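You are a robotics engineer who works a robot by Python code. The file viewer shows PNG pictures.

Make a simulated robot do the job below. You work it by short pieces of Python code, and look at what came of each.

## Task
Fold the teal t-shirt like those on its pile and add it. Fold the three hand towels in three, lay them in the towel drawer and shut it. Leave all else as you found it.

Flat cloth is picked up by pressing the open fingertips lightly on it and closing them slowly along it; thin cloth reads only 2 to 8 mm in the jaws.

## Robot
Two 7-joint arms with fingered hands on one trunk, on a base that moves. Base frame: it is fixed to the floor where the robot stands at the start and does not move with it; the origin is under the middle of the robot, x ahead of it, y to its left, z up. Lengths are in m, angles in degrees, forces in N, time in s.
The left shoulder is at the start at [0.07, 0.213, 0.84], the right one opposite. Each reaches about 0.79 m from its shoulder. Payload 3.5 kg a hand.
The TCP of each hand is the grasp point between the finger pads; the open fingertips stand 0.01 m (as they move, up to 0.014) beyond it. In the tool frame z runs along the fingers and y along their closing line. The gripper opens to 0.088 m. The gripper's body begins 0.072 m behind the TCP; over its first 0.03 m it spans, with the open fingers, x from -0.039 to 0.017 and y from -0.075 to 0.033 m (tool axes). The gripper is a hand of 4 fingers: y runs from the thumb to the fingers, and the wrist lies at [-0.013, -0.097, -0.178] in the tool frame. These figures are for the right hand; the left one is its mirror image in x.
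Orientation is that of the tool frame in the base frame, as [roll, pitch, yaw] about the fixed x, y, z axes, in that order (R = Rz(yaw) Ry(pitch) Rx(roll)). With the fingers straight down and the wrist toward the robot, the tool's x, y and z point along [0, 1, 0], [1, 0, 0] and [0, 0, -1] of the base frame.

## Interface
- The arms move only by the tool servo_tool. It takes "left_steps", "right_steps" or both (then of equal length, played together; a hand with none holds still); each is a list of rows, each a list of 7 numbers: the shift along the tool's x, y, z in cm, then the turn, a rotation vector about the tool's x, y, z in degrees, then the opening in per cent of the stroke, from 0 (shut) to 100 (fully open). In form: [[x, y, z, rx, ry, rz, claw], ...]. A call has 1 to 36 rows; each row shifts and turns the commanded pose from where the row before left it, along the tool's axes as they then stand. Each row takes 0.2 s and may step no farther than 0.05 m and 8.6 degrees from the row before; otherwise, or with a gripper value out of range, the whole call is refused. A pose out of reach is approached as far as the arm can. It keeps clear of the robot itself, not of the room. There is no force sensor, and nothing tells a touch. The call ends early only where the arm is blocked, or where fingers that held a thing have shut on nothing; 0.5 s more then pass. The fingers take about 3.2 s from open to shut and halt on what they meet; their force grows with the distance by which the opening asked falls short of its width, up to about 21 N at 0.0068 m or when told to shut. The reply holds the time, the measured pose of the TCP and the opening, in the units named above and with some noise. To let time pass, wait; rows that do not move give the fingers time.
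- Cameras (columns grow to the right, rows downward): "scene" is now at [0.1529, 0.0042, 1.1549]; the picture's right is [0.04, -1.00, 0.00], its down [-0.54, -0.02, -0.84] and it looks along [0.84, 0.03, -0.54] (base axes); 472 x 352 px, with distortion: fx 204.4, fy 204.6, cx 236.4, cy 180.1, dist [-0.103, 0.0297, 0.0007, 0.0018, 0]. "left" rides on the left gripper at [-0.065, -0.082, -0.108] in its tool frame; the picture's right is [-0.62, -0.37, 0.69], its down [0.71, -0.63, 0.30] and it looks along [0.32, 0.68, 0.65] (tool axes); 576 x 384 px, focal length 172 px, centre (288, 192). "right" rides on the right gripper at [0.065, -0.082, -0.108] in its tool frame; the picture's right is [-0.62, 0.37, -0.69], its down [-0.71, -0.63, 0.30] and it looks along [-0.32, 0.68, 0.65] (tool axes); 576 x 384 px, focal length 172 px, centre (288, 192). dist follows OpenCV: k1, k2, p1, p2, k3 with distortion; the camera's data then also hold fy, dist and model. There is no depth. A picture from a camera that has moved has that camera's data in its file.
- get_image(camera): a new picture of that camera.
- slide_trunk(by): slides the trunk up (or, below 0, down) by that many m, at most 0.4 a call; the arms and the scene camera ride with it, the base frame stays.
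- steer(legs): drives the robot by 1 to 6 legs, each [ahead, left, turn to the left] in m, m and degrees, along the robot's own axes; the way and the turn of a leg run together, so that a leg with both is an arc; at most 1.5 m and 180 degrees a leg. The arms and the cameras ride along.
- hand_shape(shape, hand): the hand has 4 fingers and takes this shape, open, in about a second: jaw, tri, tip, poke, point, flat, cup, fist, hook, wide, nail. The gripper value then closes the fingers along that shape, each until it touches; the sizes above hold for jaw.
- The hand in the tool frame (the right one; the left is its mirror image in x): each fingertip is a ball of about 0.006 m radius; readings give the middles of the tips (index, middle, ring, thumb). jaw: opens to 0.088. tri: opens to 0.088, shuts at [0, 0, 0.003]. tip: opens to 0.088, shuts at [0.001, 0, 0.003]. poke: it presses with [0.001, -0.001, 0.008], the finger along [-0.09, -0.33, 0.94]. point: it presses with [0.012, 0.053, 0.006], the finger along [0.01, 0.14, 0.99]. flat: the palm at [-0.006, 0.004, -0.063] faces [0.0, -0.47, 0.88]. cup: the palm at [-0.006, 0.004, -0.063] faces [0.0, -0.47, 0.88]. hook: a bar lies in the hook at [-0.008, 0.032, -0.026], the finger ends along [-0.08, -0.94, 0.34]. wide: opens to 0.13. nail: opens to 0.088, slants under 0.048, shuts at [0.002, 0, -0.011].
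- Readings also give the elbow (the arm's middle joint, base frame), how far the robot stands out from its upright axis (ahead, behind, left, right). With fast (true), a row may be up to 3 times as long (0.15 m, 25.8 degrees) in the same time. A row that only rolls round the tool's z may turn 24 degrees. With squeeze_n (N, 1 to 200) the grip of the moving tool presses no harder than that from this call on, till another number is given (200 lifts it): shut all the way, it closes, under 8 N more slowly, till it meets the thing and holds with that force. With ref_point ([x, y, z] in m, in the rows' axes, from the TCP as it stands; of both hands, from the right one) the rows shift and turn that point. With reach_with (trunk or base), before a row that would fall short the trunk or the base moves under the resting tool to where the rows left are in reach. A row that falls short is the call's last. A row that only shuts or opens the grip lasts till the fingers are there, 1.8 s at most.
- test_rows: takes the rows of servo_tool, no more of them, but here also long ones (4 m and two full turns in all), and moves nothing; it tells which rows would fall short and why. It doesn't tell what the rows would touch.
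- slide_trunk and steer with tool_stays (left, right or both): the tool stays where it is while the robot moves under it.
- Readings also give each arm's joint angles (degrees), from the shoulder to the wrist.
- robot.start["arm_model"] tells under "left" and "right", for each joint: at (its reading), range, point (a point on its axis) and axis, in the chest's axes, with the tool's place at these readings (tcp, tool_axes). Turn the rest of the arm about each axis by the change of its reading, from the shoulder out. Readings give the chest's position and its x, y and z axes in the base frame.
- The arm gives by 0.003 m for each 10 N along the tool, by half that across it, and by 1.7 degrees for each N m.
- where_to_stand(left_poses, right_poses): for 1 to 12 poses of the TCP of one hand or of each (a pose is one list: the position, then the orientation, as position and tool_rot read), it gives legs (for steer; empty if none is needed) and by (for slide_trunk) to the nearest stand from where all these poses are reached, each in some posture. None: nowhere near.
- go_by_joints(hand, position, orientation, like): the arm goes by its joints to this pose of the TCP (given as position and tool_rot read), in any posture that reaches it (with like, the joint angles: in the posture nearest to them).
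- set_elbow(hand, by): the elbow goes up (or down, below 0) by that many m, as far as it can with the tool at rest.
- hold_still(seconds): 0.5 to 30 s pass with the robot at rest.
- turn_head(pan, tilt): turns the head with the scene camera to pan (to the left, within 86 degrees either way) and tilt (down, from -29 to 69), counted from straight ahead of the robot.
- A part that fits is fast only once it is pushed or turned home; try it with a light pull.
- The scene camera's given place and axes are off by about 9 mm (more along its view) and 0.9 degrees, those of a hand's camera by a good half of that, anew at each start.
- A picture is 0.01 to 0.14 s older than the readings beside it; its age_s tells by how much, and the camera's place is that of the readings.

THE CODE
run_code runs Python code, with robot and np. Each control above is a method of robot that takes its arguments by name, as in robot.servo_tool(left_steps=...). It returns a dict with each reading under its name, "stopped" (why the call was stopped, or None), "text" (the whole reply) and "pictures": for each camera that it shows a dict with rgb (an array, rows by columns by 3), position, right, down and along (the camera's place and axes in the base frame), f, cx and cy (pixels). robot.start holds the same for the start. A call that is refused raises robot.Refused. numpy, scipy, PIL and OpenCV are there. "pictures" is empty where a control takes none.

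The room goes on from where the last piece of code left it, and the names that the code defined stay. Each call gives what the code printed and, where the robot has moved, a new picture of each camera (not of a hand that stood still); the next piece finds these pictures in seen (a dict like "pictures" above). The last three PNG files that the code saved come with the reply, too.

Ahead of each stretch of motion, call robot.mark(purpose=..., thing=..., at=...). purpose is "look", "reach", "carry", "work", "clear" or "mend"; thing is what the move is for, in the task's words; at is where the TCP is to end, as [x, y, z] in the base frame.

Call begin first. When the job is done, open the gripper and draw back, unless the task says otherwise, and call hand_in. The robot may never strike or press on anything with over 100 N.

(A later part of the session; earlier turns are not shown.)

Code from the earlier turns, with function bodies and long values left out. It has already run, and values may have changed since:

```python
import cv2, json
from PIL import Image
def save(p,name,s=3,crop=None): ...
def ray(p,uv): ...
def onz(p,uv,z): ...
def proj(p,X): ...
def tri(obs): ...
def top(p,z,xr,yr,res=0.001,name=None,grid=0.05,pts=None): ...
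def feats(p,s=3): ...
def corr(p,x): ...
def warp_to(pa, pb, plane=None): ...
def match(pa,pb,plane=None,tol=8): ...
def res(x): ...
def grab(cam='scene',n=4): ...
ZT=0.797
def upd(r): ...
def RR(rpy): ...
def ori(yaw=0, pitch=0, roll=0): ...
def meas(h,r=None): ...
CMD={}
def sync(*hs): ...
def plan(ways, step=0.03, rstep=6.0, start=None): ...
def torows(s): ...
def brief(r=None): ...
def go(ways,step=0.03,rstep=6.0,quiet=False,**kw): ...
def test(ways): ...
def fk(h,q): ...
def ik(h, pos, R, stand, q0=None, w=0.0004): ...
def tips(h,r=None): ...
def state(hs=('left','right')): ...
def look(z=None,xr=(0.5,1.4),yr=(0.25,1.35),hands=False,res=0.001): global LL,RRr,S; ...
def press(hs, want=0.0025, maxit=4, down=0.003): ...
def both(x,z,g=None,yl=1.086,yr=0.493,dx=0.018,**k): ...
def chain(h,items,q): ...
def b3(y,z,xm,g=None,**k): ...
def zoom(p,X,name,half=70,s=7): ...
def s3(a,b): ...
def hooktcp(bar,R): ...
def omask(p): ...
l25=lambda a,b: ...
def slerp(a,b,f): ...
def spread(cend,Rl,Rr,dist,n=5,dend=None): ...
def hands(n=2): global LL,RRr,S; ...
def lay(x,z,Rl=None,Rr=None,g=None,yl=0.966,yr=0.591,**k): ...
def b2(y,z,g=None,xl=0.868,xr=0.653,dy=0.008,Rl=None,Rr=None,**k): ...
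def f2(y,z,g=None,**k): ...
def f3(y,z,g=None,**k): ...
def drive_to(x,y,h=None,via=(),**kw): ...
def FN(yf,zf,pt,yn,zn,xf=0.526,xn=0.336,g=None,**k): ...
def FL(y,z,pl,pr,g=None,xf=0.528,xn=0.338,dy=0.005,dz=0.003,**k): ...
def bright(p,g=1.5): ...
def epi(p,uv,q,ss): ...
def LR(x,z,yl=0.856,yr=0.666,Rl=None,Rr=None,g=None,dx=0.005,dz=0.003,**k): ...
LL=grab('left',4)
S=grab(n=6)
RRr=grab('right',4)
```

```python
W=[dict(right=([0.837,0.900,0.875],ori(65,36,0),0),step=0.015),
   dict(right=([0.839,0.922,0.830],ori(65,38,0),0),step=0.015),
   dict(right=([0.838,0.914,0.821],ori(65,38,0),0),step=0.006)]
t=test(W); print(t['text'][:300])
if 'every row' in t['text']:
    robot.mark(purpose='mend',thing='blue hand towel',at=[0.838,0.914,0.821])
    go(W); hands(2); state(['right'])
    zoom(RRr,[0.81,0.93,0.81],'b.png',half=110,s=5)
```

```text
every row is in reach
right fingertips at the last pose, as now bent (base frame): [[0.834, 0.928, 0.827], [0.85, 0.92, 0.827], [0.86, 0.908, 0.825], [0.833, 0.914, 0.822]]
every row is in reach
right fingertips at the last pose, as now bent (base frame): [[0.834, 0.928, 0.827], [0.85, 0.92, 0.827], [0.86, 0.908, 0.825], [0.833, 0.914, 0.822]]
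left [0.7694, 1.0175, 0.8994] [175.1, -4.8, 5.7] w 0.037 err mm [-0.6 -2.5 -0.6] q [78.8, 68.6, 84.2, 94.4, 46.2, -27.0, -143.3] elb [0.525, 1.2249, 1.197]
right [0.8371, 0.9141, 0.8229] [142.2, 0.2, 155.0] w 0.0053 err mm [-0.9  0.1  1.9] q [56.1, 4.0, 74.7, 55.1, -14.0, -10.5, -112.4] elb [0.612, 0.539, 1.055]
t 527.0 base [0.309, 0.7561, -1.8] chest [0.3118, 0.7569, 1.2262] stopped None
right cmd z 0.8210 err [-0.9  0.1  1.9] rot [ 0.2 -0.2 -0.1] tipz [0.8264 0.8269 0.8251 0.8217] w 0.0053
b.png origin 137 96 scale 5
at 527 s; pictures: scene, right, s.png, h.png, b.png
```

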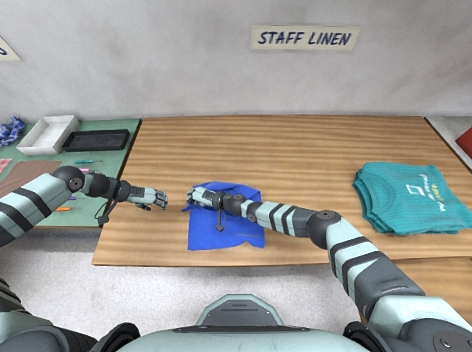

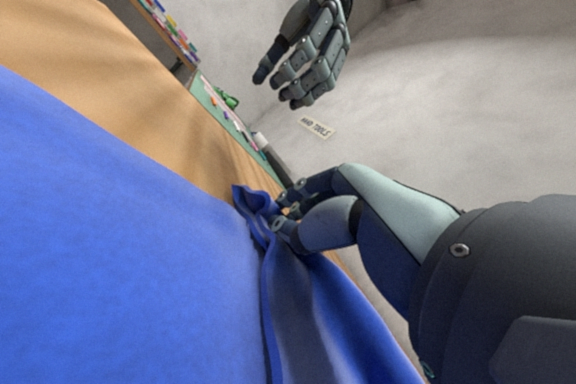

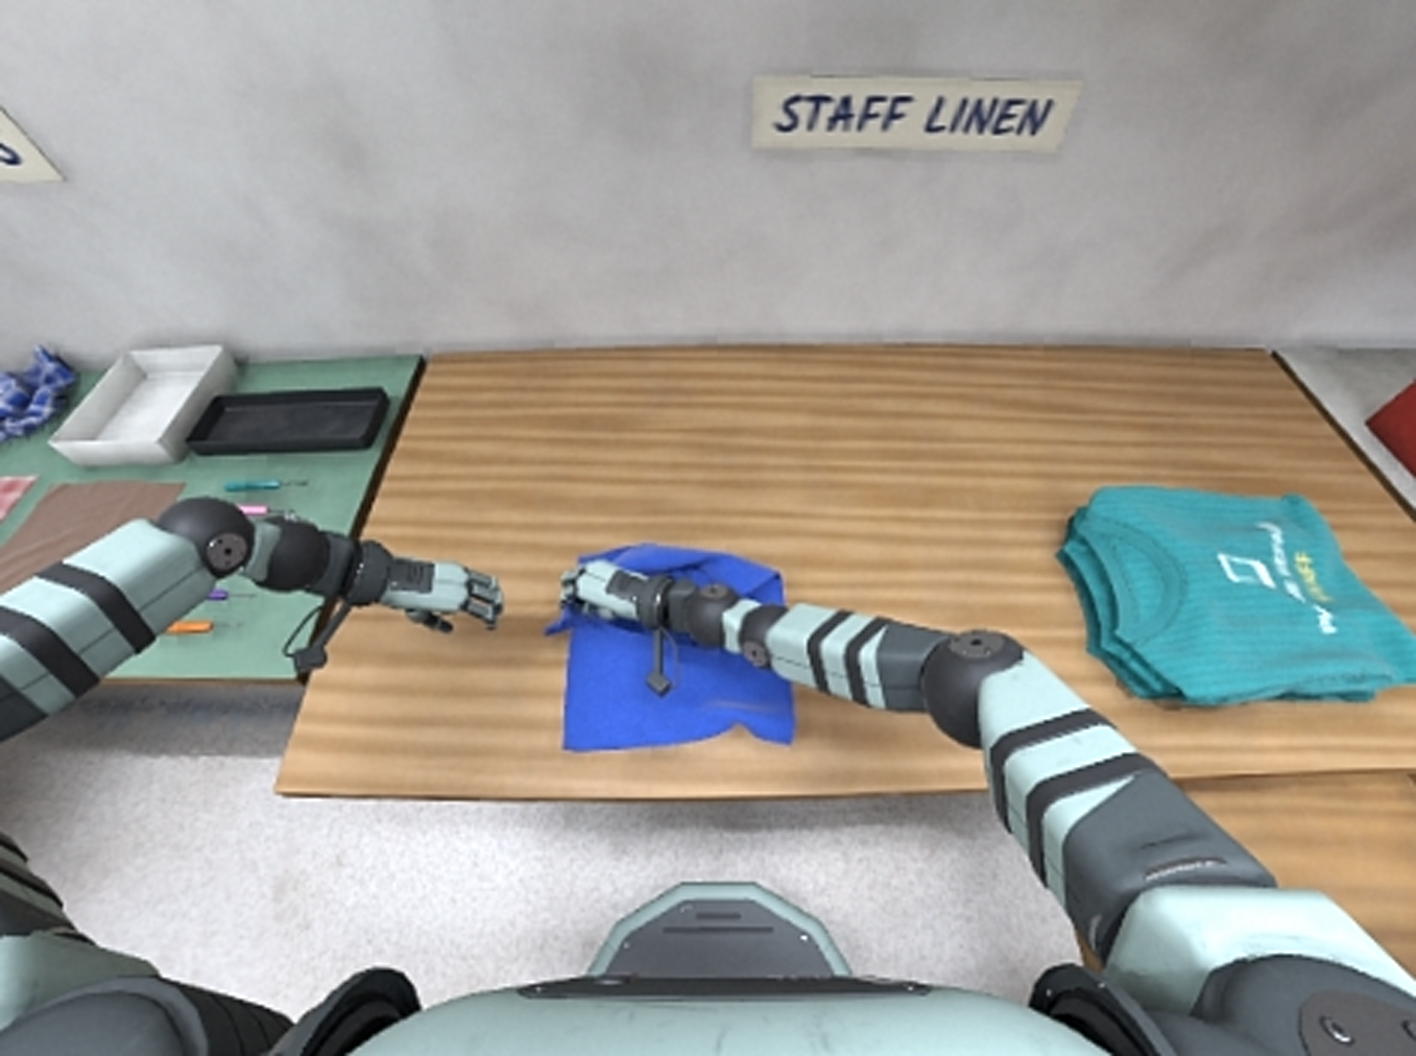

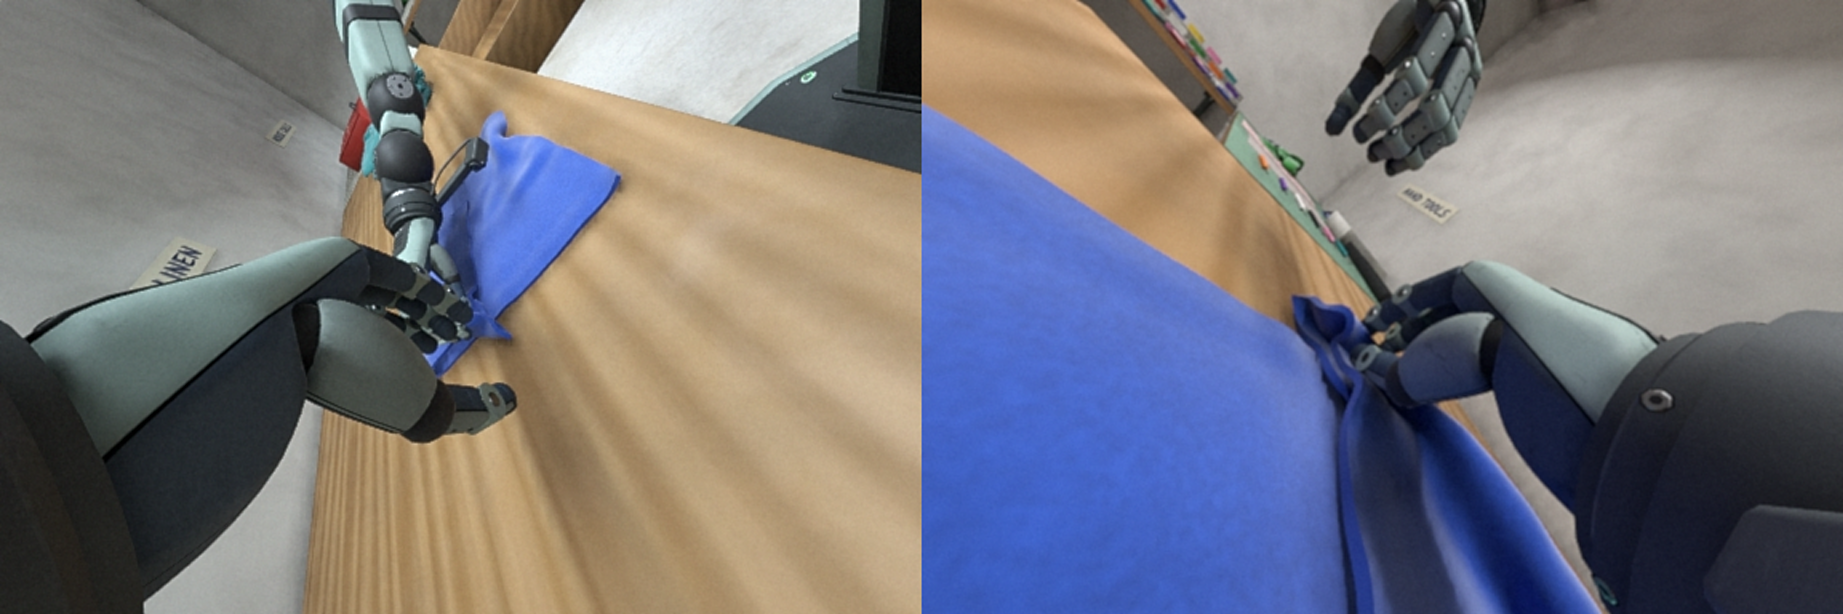

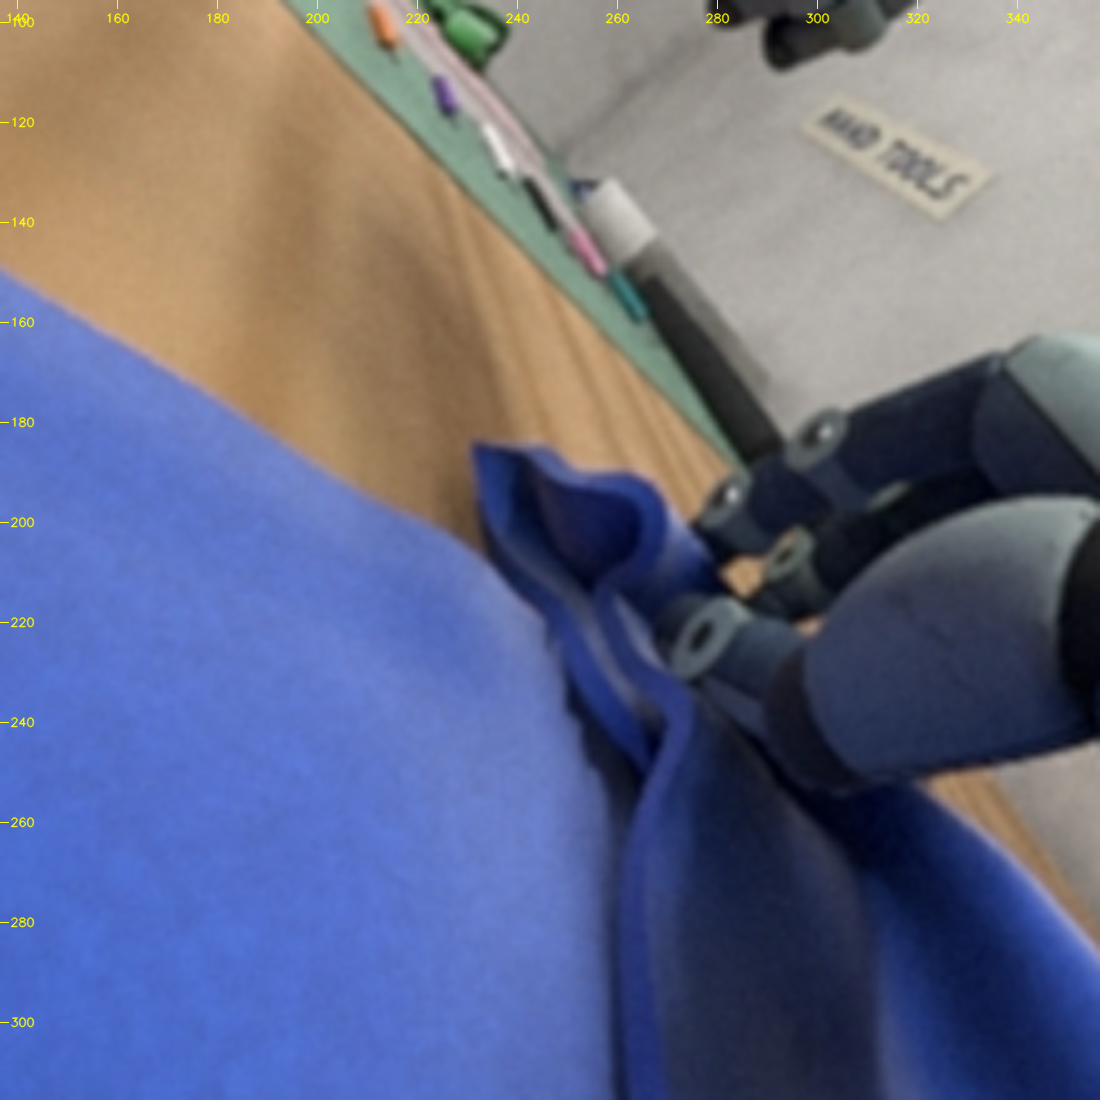

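```python
W=[dict(right=([0.836,0.908,0.826],ori(65,36,0),25),n=4),
   dict(right=([0.815,0.87,0.885],ori(55,25,0),45),left=([0.74,1.0,0.90],ori(-65,4,3),55)),
   dict(right=([0.667,0.68,0.86],ori(0,0,0),62),left=([0.667,0.892,0.86],ori(0,0,0),62),rstep=7)]
W2=[dict(right=([0.667,0.68,0.81],None,None),left=([0.667,0.892,0.81],None,None)),
    LR(0.76,1.0,0.892,0.68,ori(0,20,0),ori(0,20,0)),LR(0.95,1.24,0.892,0.68,ori(0,40,0),ori(0,40,0)),LR(0.80,1.06,0.892,0.68,ori(0,15,0),ori(0,15,0)),LR(0.678,0.938,0.892,0.68,ori(0,0,0),ori(0,0,0)),LR(0.775,0.828,0.892,0.68,ori(0,20,0),ori(0,20,0))]
print(test(W)['text'][:300])
print(test(W+W2)['text'][:900])
```

```text
every row is in reach
left fingertips at the last pose, as now bent (base frame): [[0.691, 0.885, 0.856], [0.692, 0.899, 0.857], [0.693, 0.913, 0.86], [0.64, 0.89, 0.857]]
right fingertips at the last pose, as now bent (base frame): [[0.679, 0.689, 0.856], [0.677, 0.671, 0.857], [0.67, 0.657, 0.86], [0.664, 0.684, 0.861]]
every row is in reach
left fingertips at the last pose, as now bent (base frame): [[0.691, 0.885, 0.856], [0.692, 0.899, 0.857], [0.693, 0.913, 0.86], [0.64, 0.89, 0.857]]
right fingertips at the last pose, as now bent (base frame): [[0.679, 0.689, 0.856], [0.677, 0.671, 0.857], [0.67, 0.657, 0.86],
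every row is in reach
left fingertips at the last pose, as now bent (base frame): [[0.804, 0.885, 0.833], [0.805, 0.899, 0.834], [0.805, 0.913, 0.837], [0.756, 0.89, 0.816]]
right fingertips at the last pose, as now bent (base frame): [[0.789, 0.689, 0.832], [0.786, 0.671, 0.833], [0.779, 0.657, 0.833], [0.773, 0.684, 0.832]]
every row is in reach
left fingertips at the last pose, as now bent (base frame): [[0.804, 0.885, 0.833], [0.805, 0.899, 0.834], [0.805, 0.913, 0.837], [0.756, 0.89, 0.816]]
right fingertips at the last pose, as now bent (base frame): [[0.789, 0.689, 0.832], [0.786, 0.671, 0.833], [0.779, 0.657, 0.833], [0.773, 0.684, 0.832]]
at 527 s; pictures: scene
```

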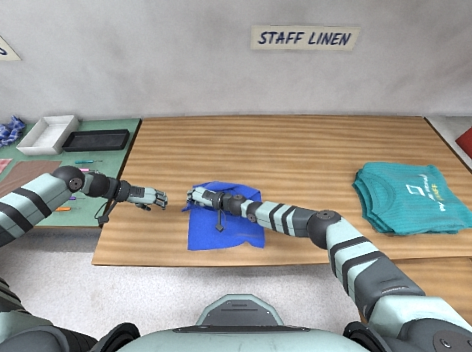

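```python
robot.mark(purpose='mend',thing='blue hand towel',at=[0.667,0.68,0.86])
go(W); hands(2)
top(S,ZT+0.005,(0.55,1.05),(0.55,1.05),res=0.0006,name='t.png');
Image.fromarray(np.hstack([top(LL,ZT+0.004,(0.58,1.0),(0.6,1.0),res=0.0006),top(RRr,ZT+0.004,(0.58,1.0),(0.6,1.0),res=0.0006)])).save('a.png')
```

```text
left [0.6667, 0.8898, 0.8595] [180.0, 0.2, 90.3] w 0.0549 err mm [-0.3 -2.2 -0.5] q [91.8, 19.3, 48.8, 135.4, 81.6, 59.5, 37.1] elb [0.674, 1.032, 1.2162]
right [0.6657, 0.6793, 0.8613] [179.7, -0.2, 89.9] w 0.0535 err mm [-1.3 -0.7  1.3] q [5.1, 18.0, 146.4, 129.3, 57.6, 94.1, -86.5] elb [0.417, 0.4619, 0.9439]
t 531.6 base [0.3089, 0.7561, -1.8] chest [0.3103, 0.7559, 1.2262] stopped None
at 532 s; pictures: scene, right, left, h.png, t.png, a.png
```

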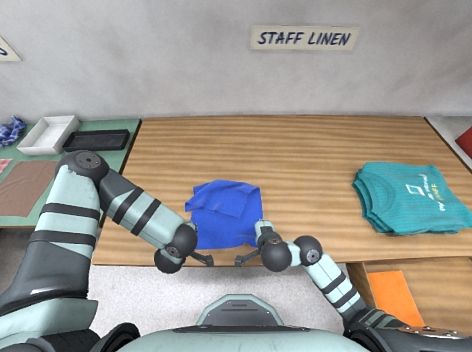

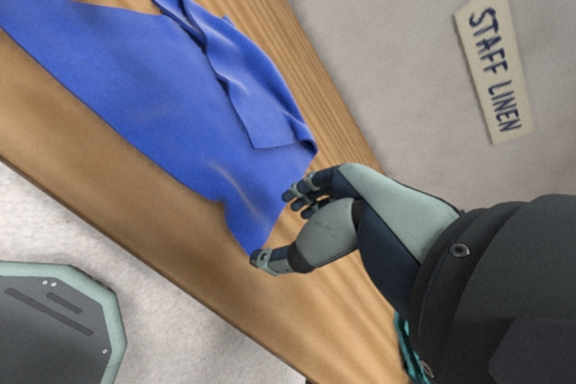

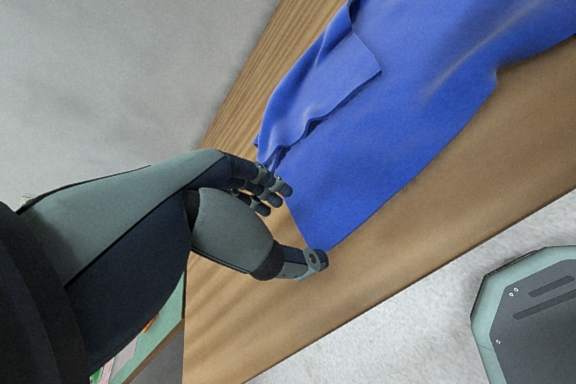

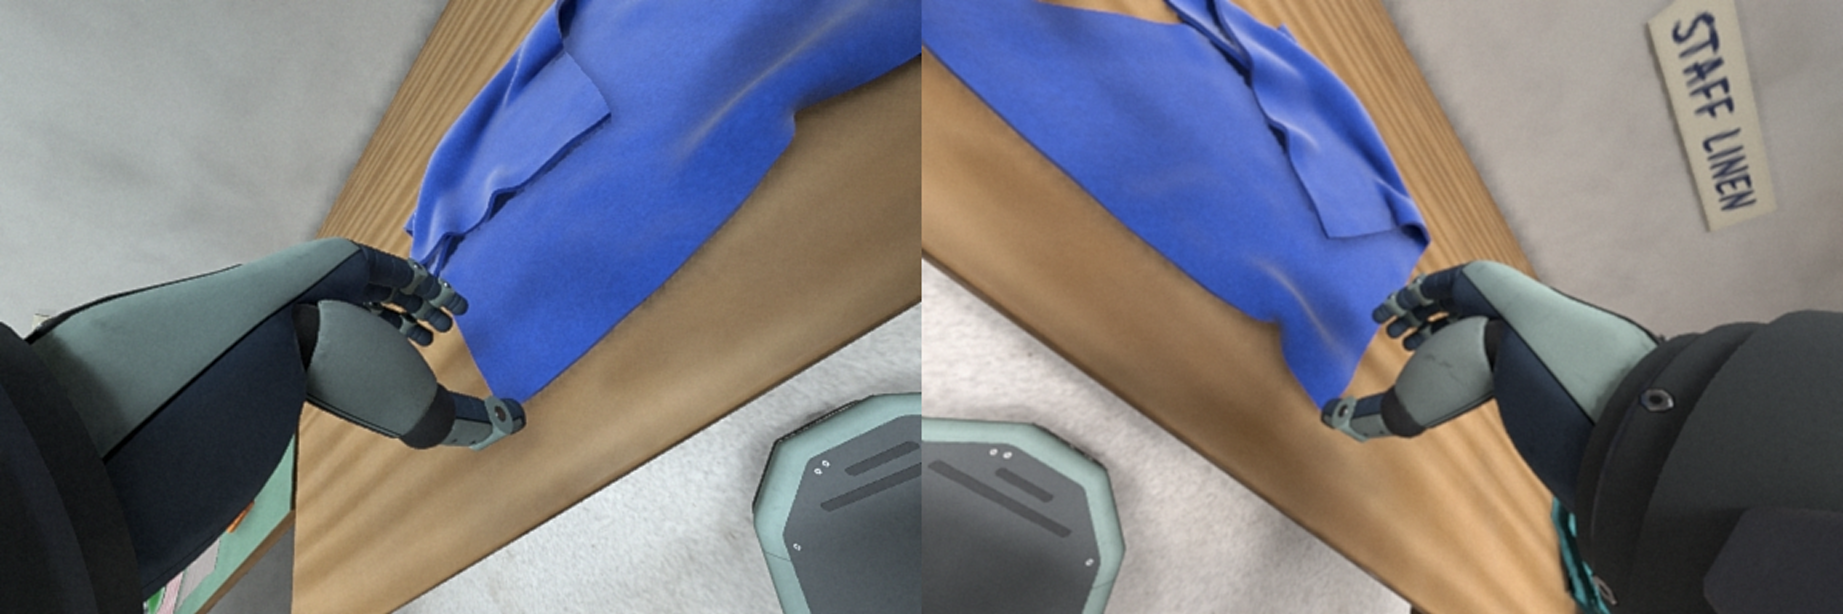

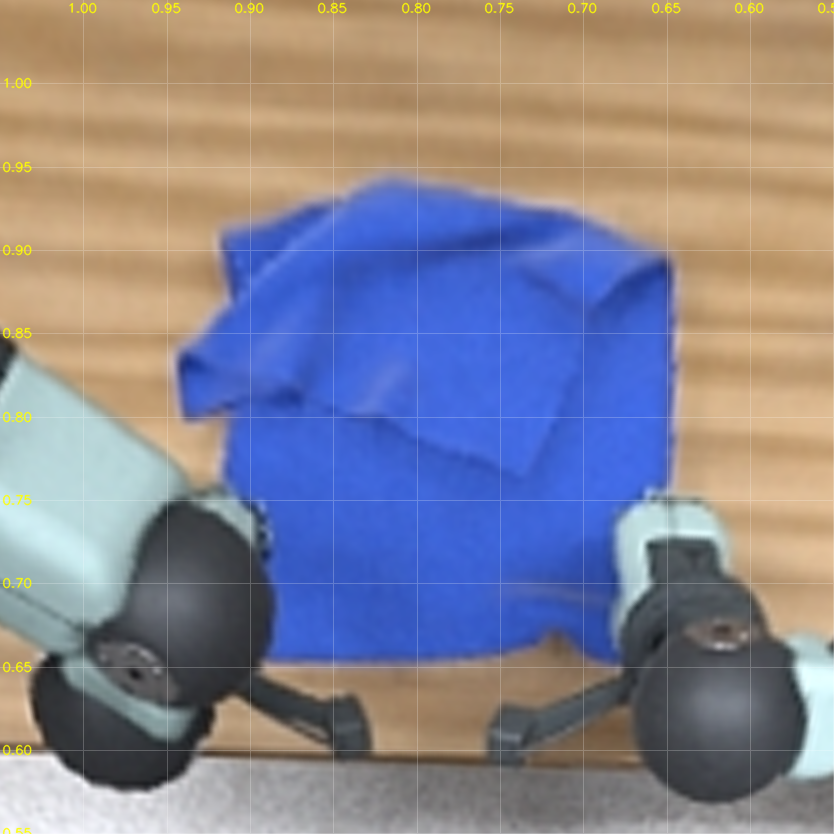

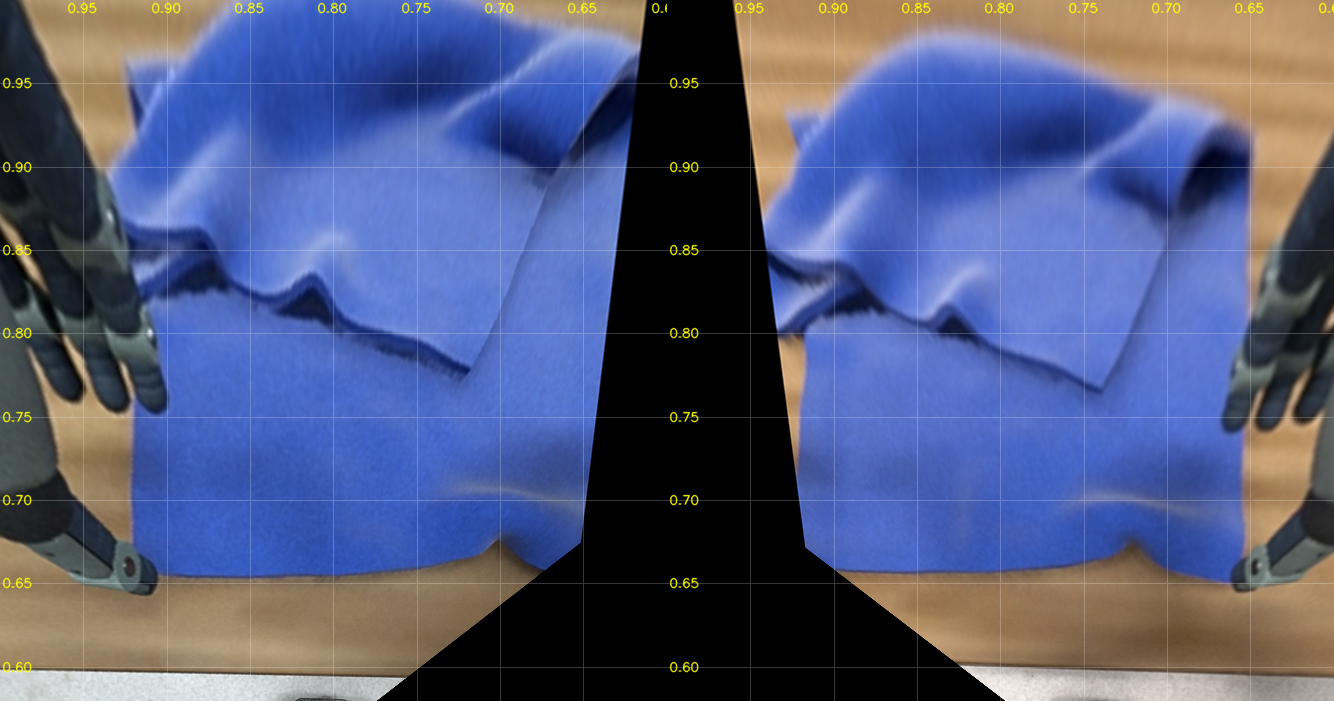

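```python
robot.mark(purpose='reach',thing='blue hand towel',at=[0.673,0.682,0.8115])
go([dict(left=([0.674,0.895,0.818],None,None),right=([0.674,0.682,0.820],None,None),step=0.02),dict(left=([0.674,0.895,0.8055],None,None),right=([0.674,0.682,0.806],None,None),step=0.006)],quiet=True)
state(['left','right'])
press(['left','right'],want=0.002)
```

```text
left cmd z 0.8055 err [-0.1 -3.3  3.7] rot [-0.8 -0.4 -0.2] tipz [0.8056 0.8059 0.8099 0.8054] w 0.0543
right cmd z 0.8060 err [-1.2 -1.   4.4] rot [-0.7  0.2  0.3] tipz [0.8079 0.8075 0.8103 0.807 ] w 0.0535
left cmd z 0.8055 err [ 0.1 -3.1  3.6] rot [-0.8 -0.3 -0.2] tipz [0.8067 0.8058 0.8098 0.8053] w 0.0538
right cmd z 0.8084 err [-1.3 -1.2  3.1] rot [-0.5  0.2  0.2] tipz [0.8076 0.8085 0.8113 0.8082] w 0.0549
at 534 s; pictures: scene, right, left
```

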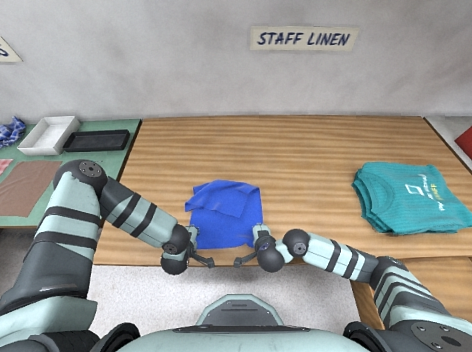

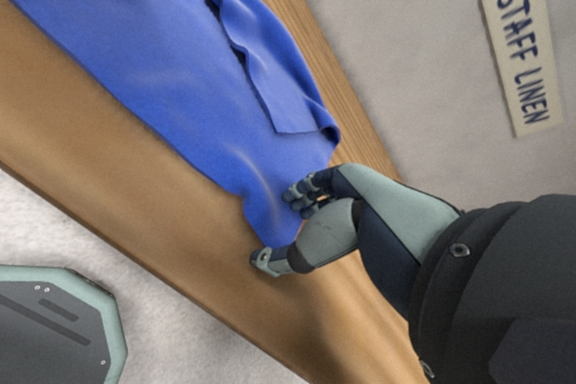

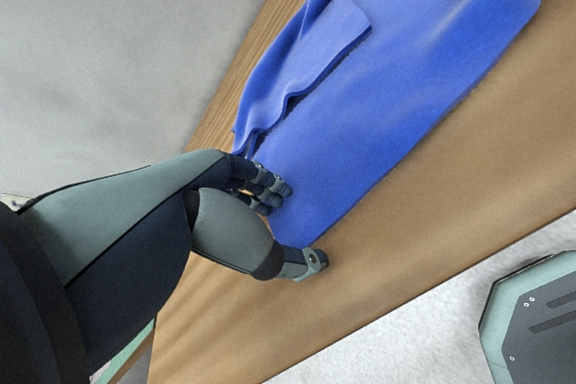

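```python
go([dict(left=(CMD['left'][0]+[0,0,0.0015],None,0),right=(CMD['right'][0]+[0,0,0.001],None,0),n=12),dict(left=(None,None,0),right=(None,None,0),n=2)],quiet=True)
state(['left','right']); hands(2)
Image.fromarray(np.hstack([cv2.resize(LL['rgb'][140:300,220:380],None,fx=5,fy=5,interpolation=cv2.INTER_CUBIC),cv2.resize(RRr['rgb'][140:300,196:356],None,fx=5,fy=5,interpolation=cv2.INTER_CUBIC)])).save('a.png')
```

```text
left cmd z 0.8070 err [ 1.8 -4.5  2.8] rot [-0.4 -0.4 -0.2] tipz [0.8066 0.8079 0.8086 0.8089] w 0.0098
right cmd z 0.8094 err [-1.2 -1.7  2.3] rot [-0.2  0.3  0.2] tipz [0.808  0.8098 0.8118 0.8114] w 0.0081
at 539 s; pictures: scene, right, left, s.png, h.png, a.png
```

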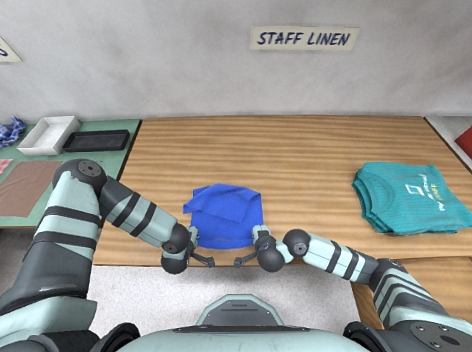

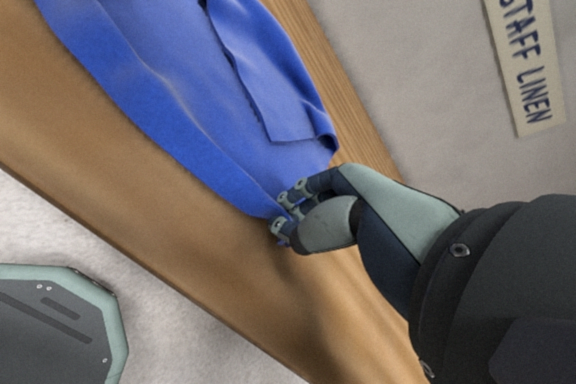

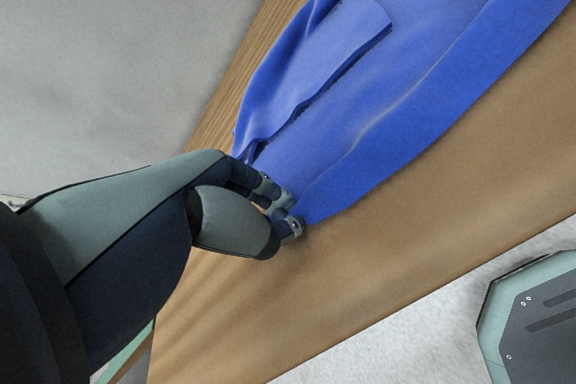

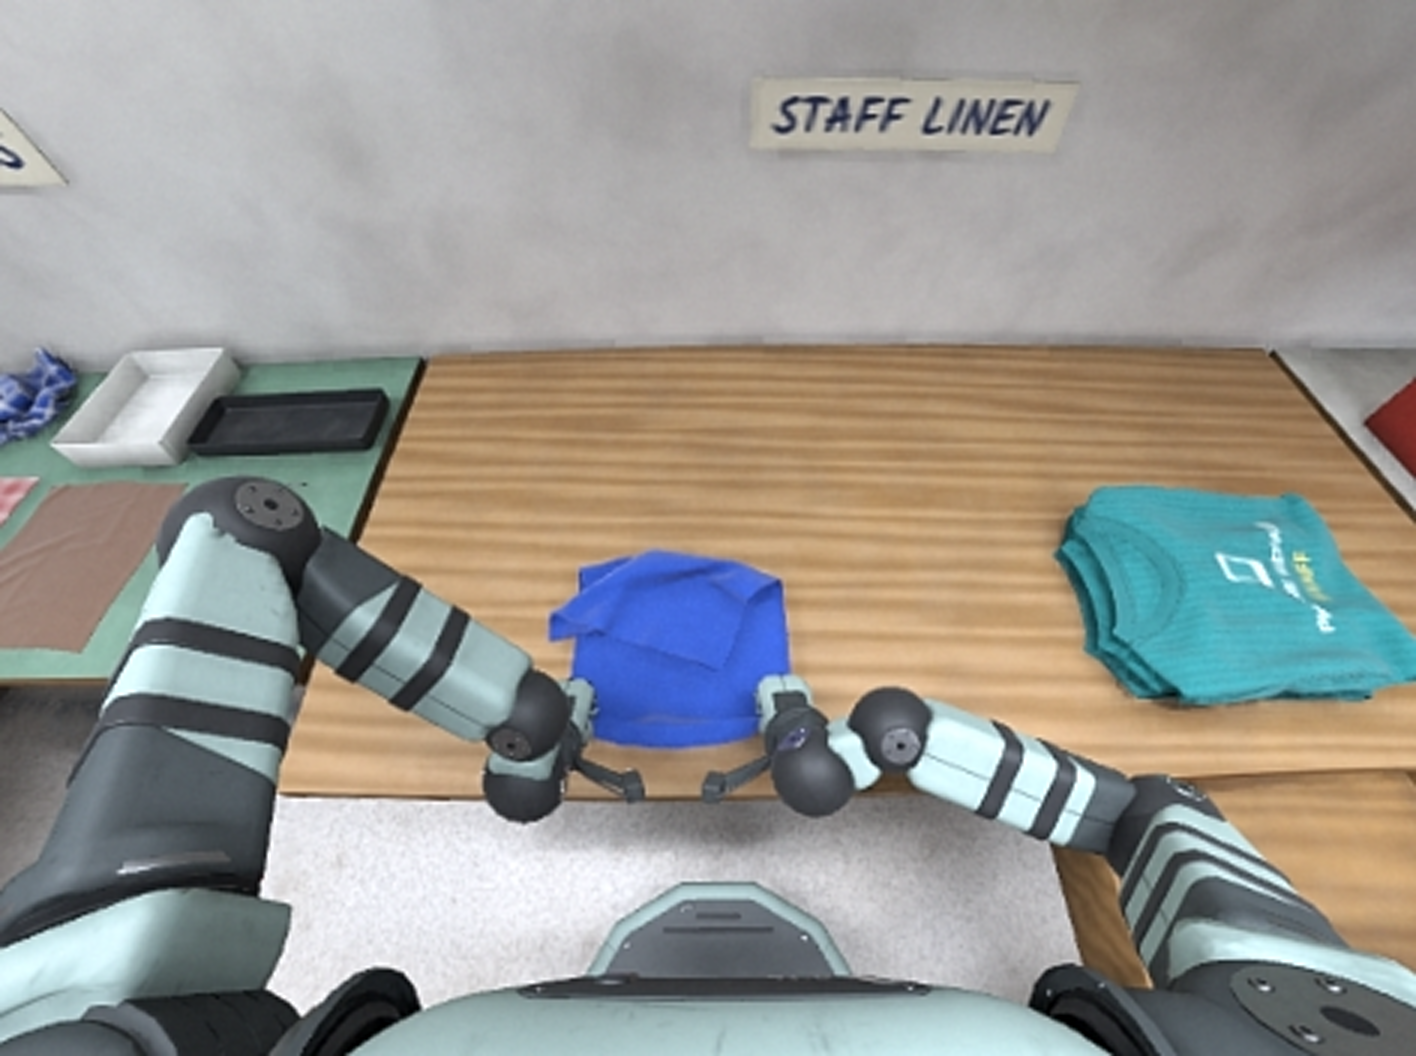

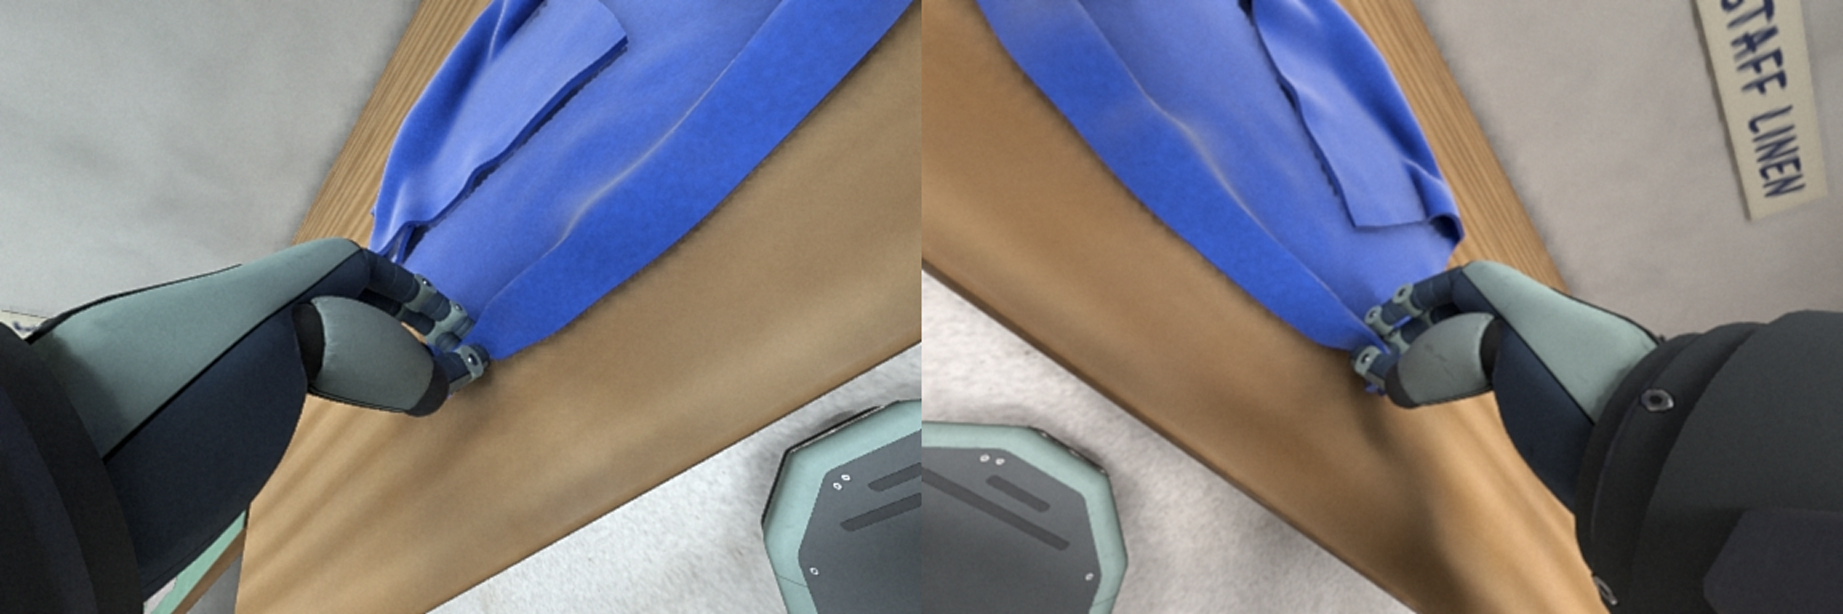

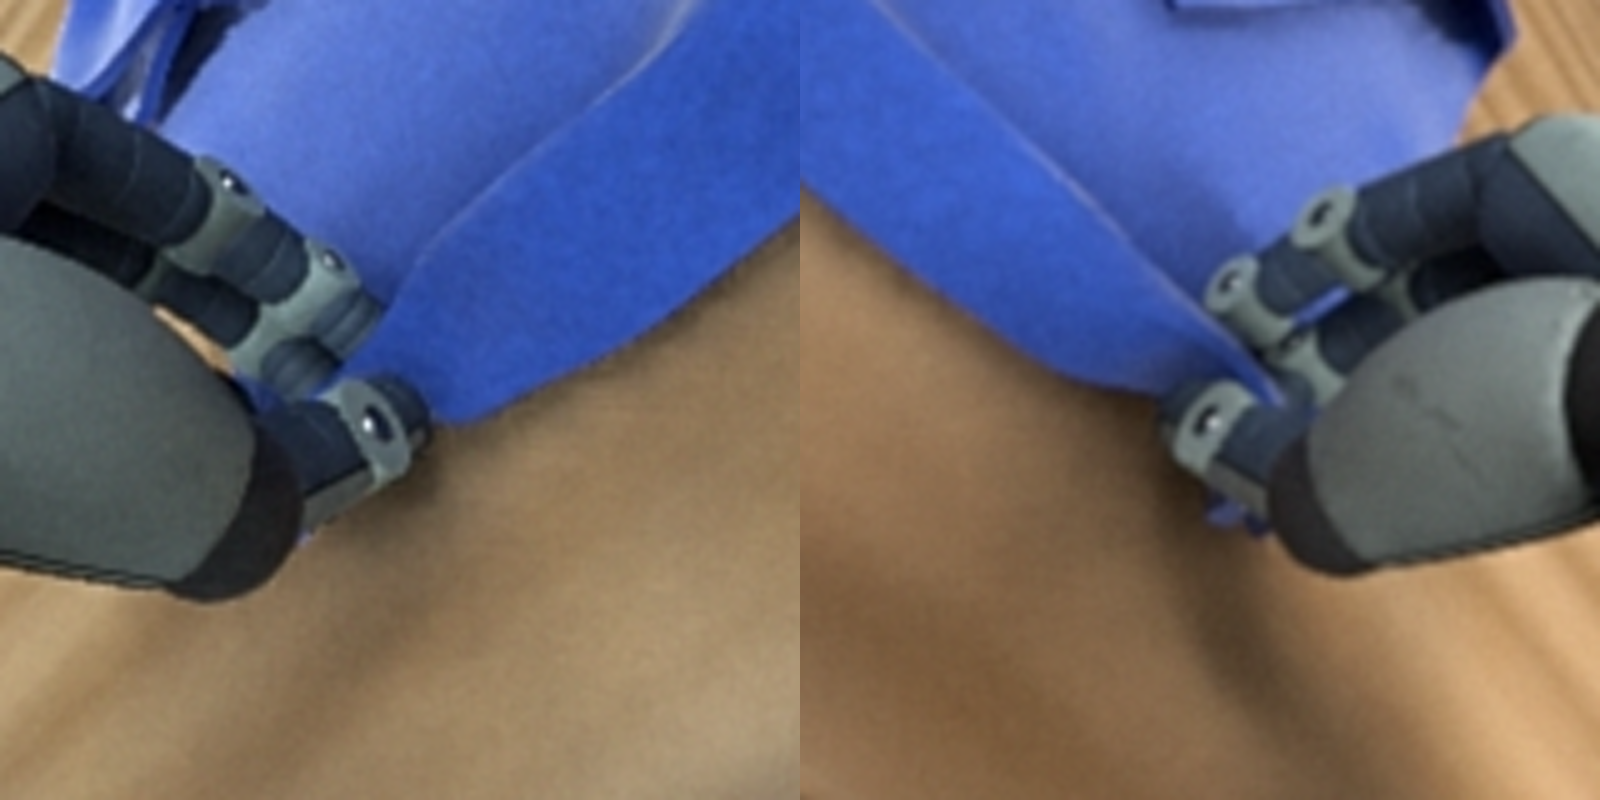

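```python
robot.mark(purpose='work',thing='blue hand towel',at=[0.95,0.68,1.25])
yl,yr=0.898,0.680
go([LR(0.68,0.85,yl,yr,ori(0,3,0),ori(0,3,0),dx=0.002,step=0.02),LR(0.76,1.0,yl,yr,ori(0,20,0),ori(0,20,0),dx=0.002),LR(0.87,1.15,yl,yr,ori(0,32,0),ori(0,32,0),dx=0.002),LR(0.945,1.25,yl,yr,ori(0,40,0),ori(0,40,0),dx=0.002)])
hands(2)
```

```text
left [0.9455, 0.896, 1.2491] [140.0, 0.1, 89.8] w 0.007 err mm [-1.5 -2.  -0.9] q [146.9, 26.6, 41.8, 108.5, 39.5, 33.8, -14.8] elb [0.556, 1.0739, 1.443]
right [0.9431, 0.6789, 1.2547] [139.7, -0.2, 90.0] w 0.0045 err mm [-1.9 -1.1  1.7] q [61.8, 8.5, 144.9, 102.9, -6.1, 84.0, -150.3] elb [0.6399, 0.503, 1.1079]
t 544.3 base [0.309, 0.7561, -1.8] chest [0.3123, 0.7553, 1.2265] stopped None
at 545 s; pictures: scene, right, left, s.png, h.png
```

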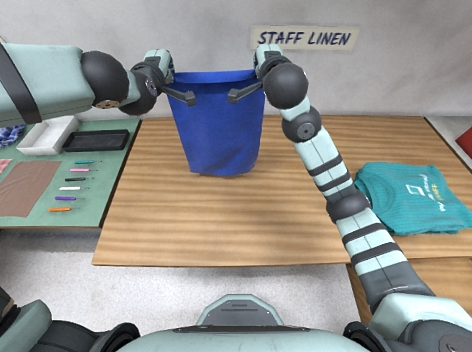

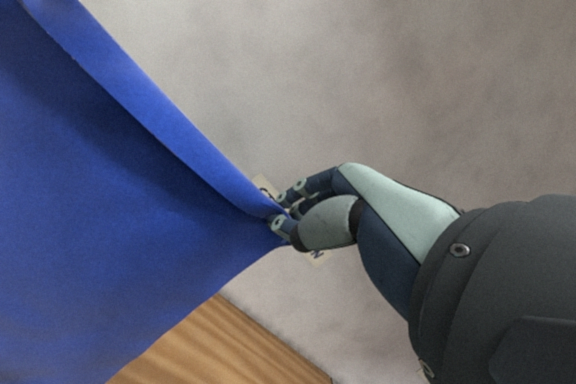

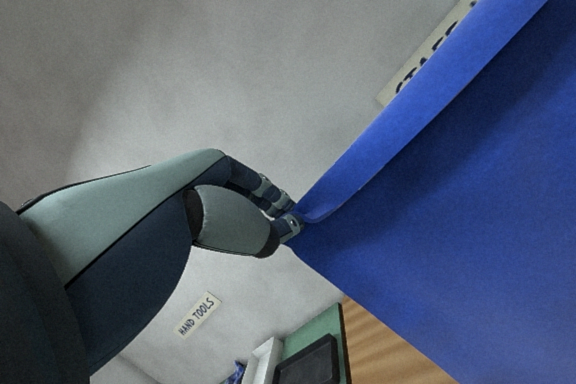

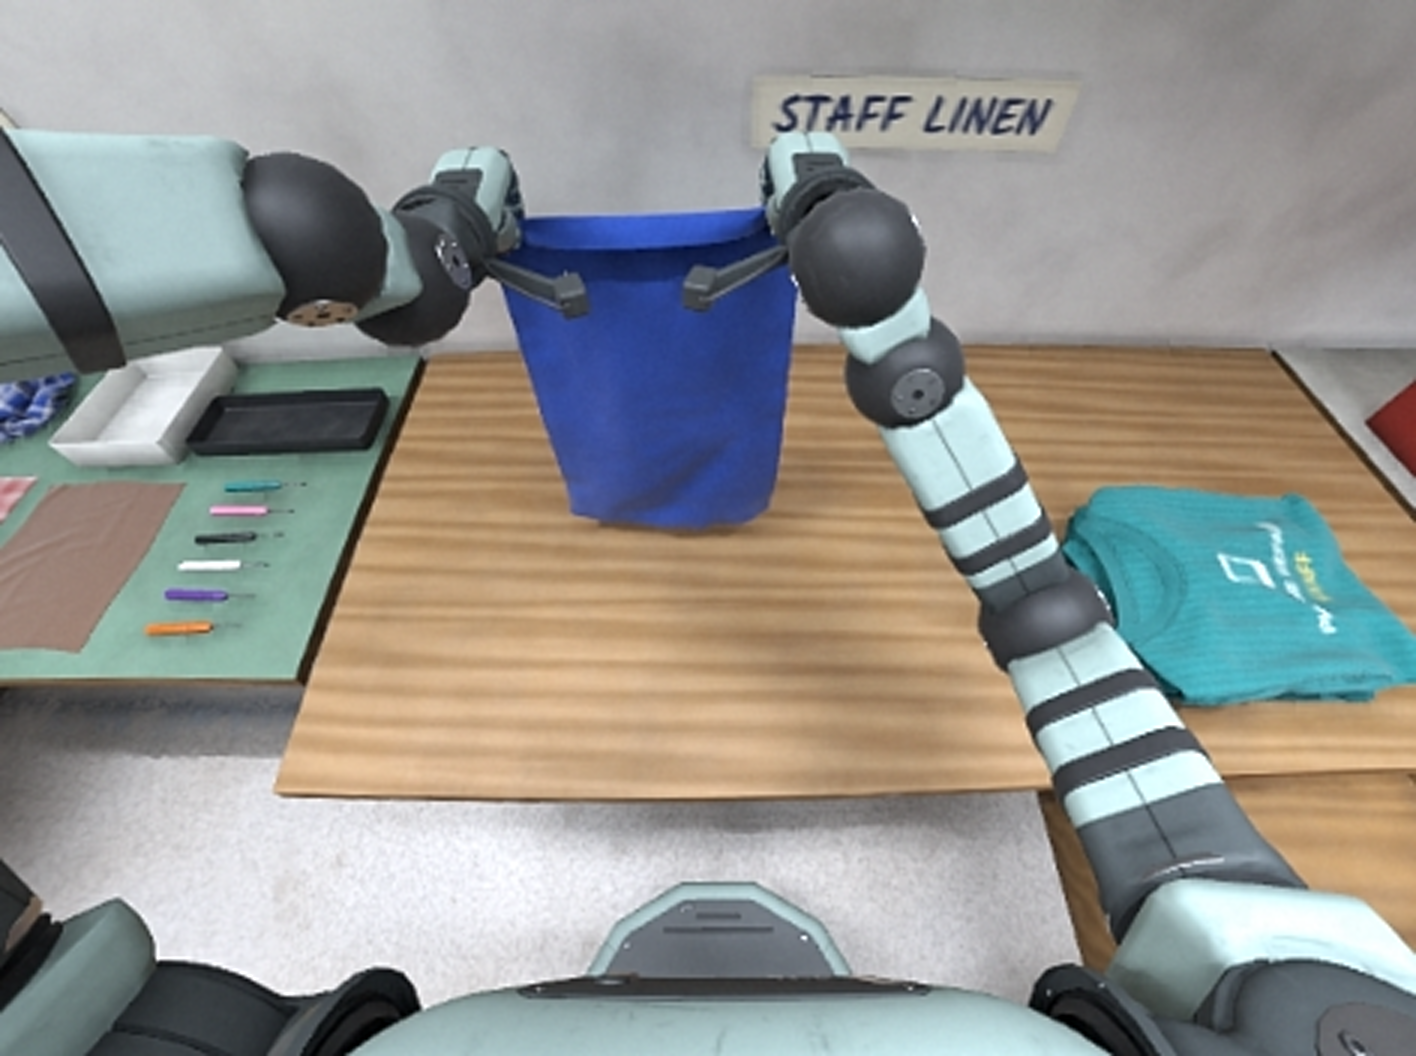

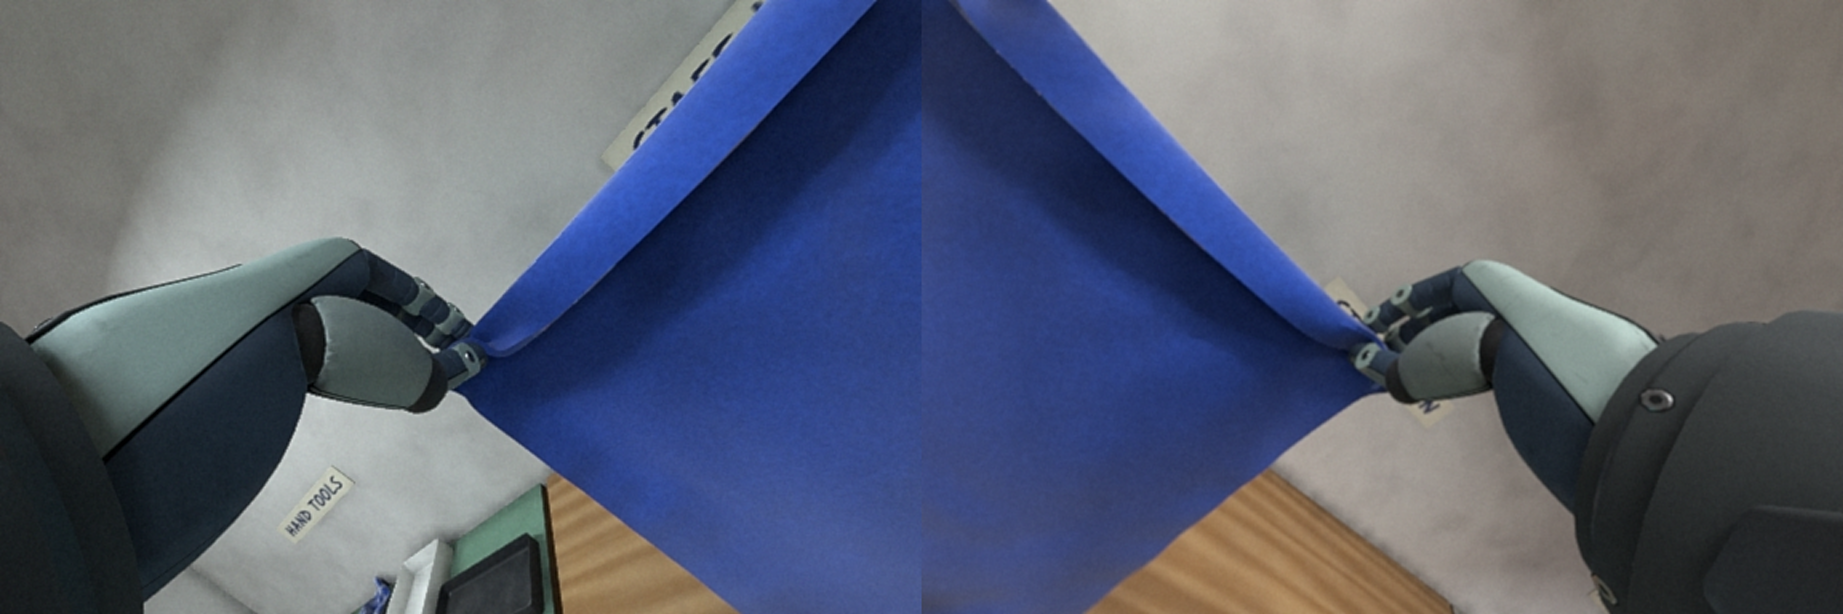

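```python
S=grab(n=4)
zoom(S,[0.95,0.79,0.86],'a.png',half=55,s=9)
for uv in [(190.5,171.5),(225,176),(256,170)]:
    o,d=ray(S,uv)[:2] if False else (None,None)
for uv in [(190.5,171.5),(225,176),(256,170)]:
    print([np.round(onz(S,uv,z)[0],3).tolist() for z in (0.80,0.82,0.84)])
```

```text
a.png origin 167 114 scale 9
[[0.99, 0.934, 0.8], [0.975, 0.929, 0.82], [0.959, 0.923, 0.84]]
[[0.959, 0.784, 0.8], [0.944, 0.783, 0.82], [0.93, 0.782, 0.84]]
[[0.985, 0.65, 0.8], [0.969, 0.653, 0.82], [0.954, 0.656, 0.84]]
at 547 s; pictures: a.png
```

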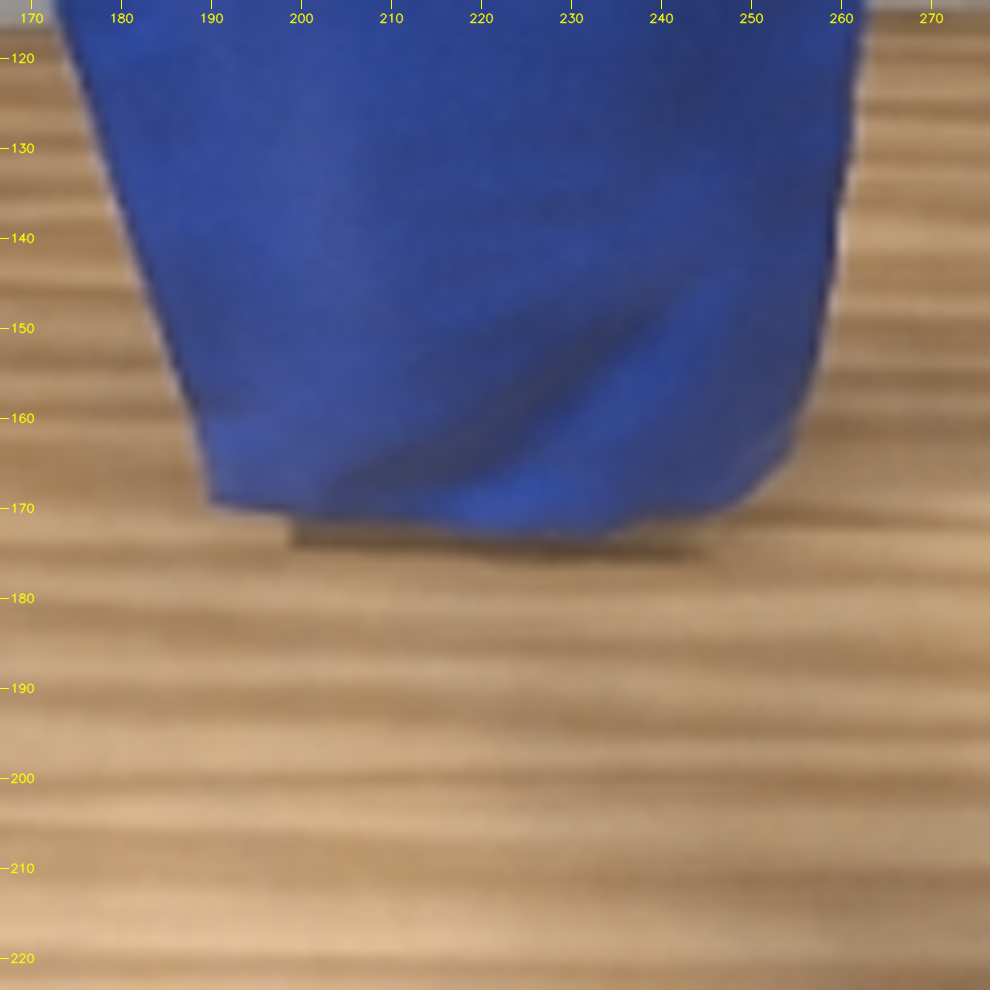

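```python
robot.mark(purpose='work',thing='blue hand towel',at=[0.66,0.68,0.94])
def P(x,z,p,g=None,**k): return LR(x,z,yl,yr,ori(0,p,0),ori(0,p,0),g,dx=0.003,dz=0.0,**k)
W=[P(0.94,1.215,38,step=0.02),P(0.88,1.165,32,step=0.025),P(0.785,1.07,20),P(0.66,0.942,2)]
t=test(W+[P(0.695,0.908,2),P(0.755,0.826,2)])
if 'every row' in t['text']:
    go(W); look(xr=(0.55,1.1),yr=(0.55,1.05),res=0.0006,hands=True)
```

```text
left hand would fall short: row 8, 9 (row 8: joint 4 at its end (1 is at the shoulder); short by 0.035 m and 3.0 degrees; another posture of the arm reaches the last pose; with reach_with the robot looks for a place from which the rows are in reach)
left fingertips at the last pose, as now bent (base frame): [[0.77, 0.894, 0.822], [0.767, 0.906, 0.823], [0.761, 0.92, 0.825], [0.754, 0.896, 0.825]]
right fingertips at the last pose, as now bent (base frame): [[0.764, 0.69, 0.824], [0.762, 0.671, 0.825], [0.757, 0.657, 0.828], [0.753, 0.684, 0.828]]
at 547 s; pictures: scene
```

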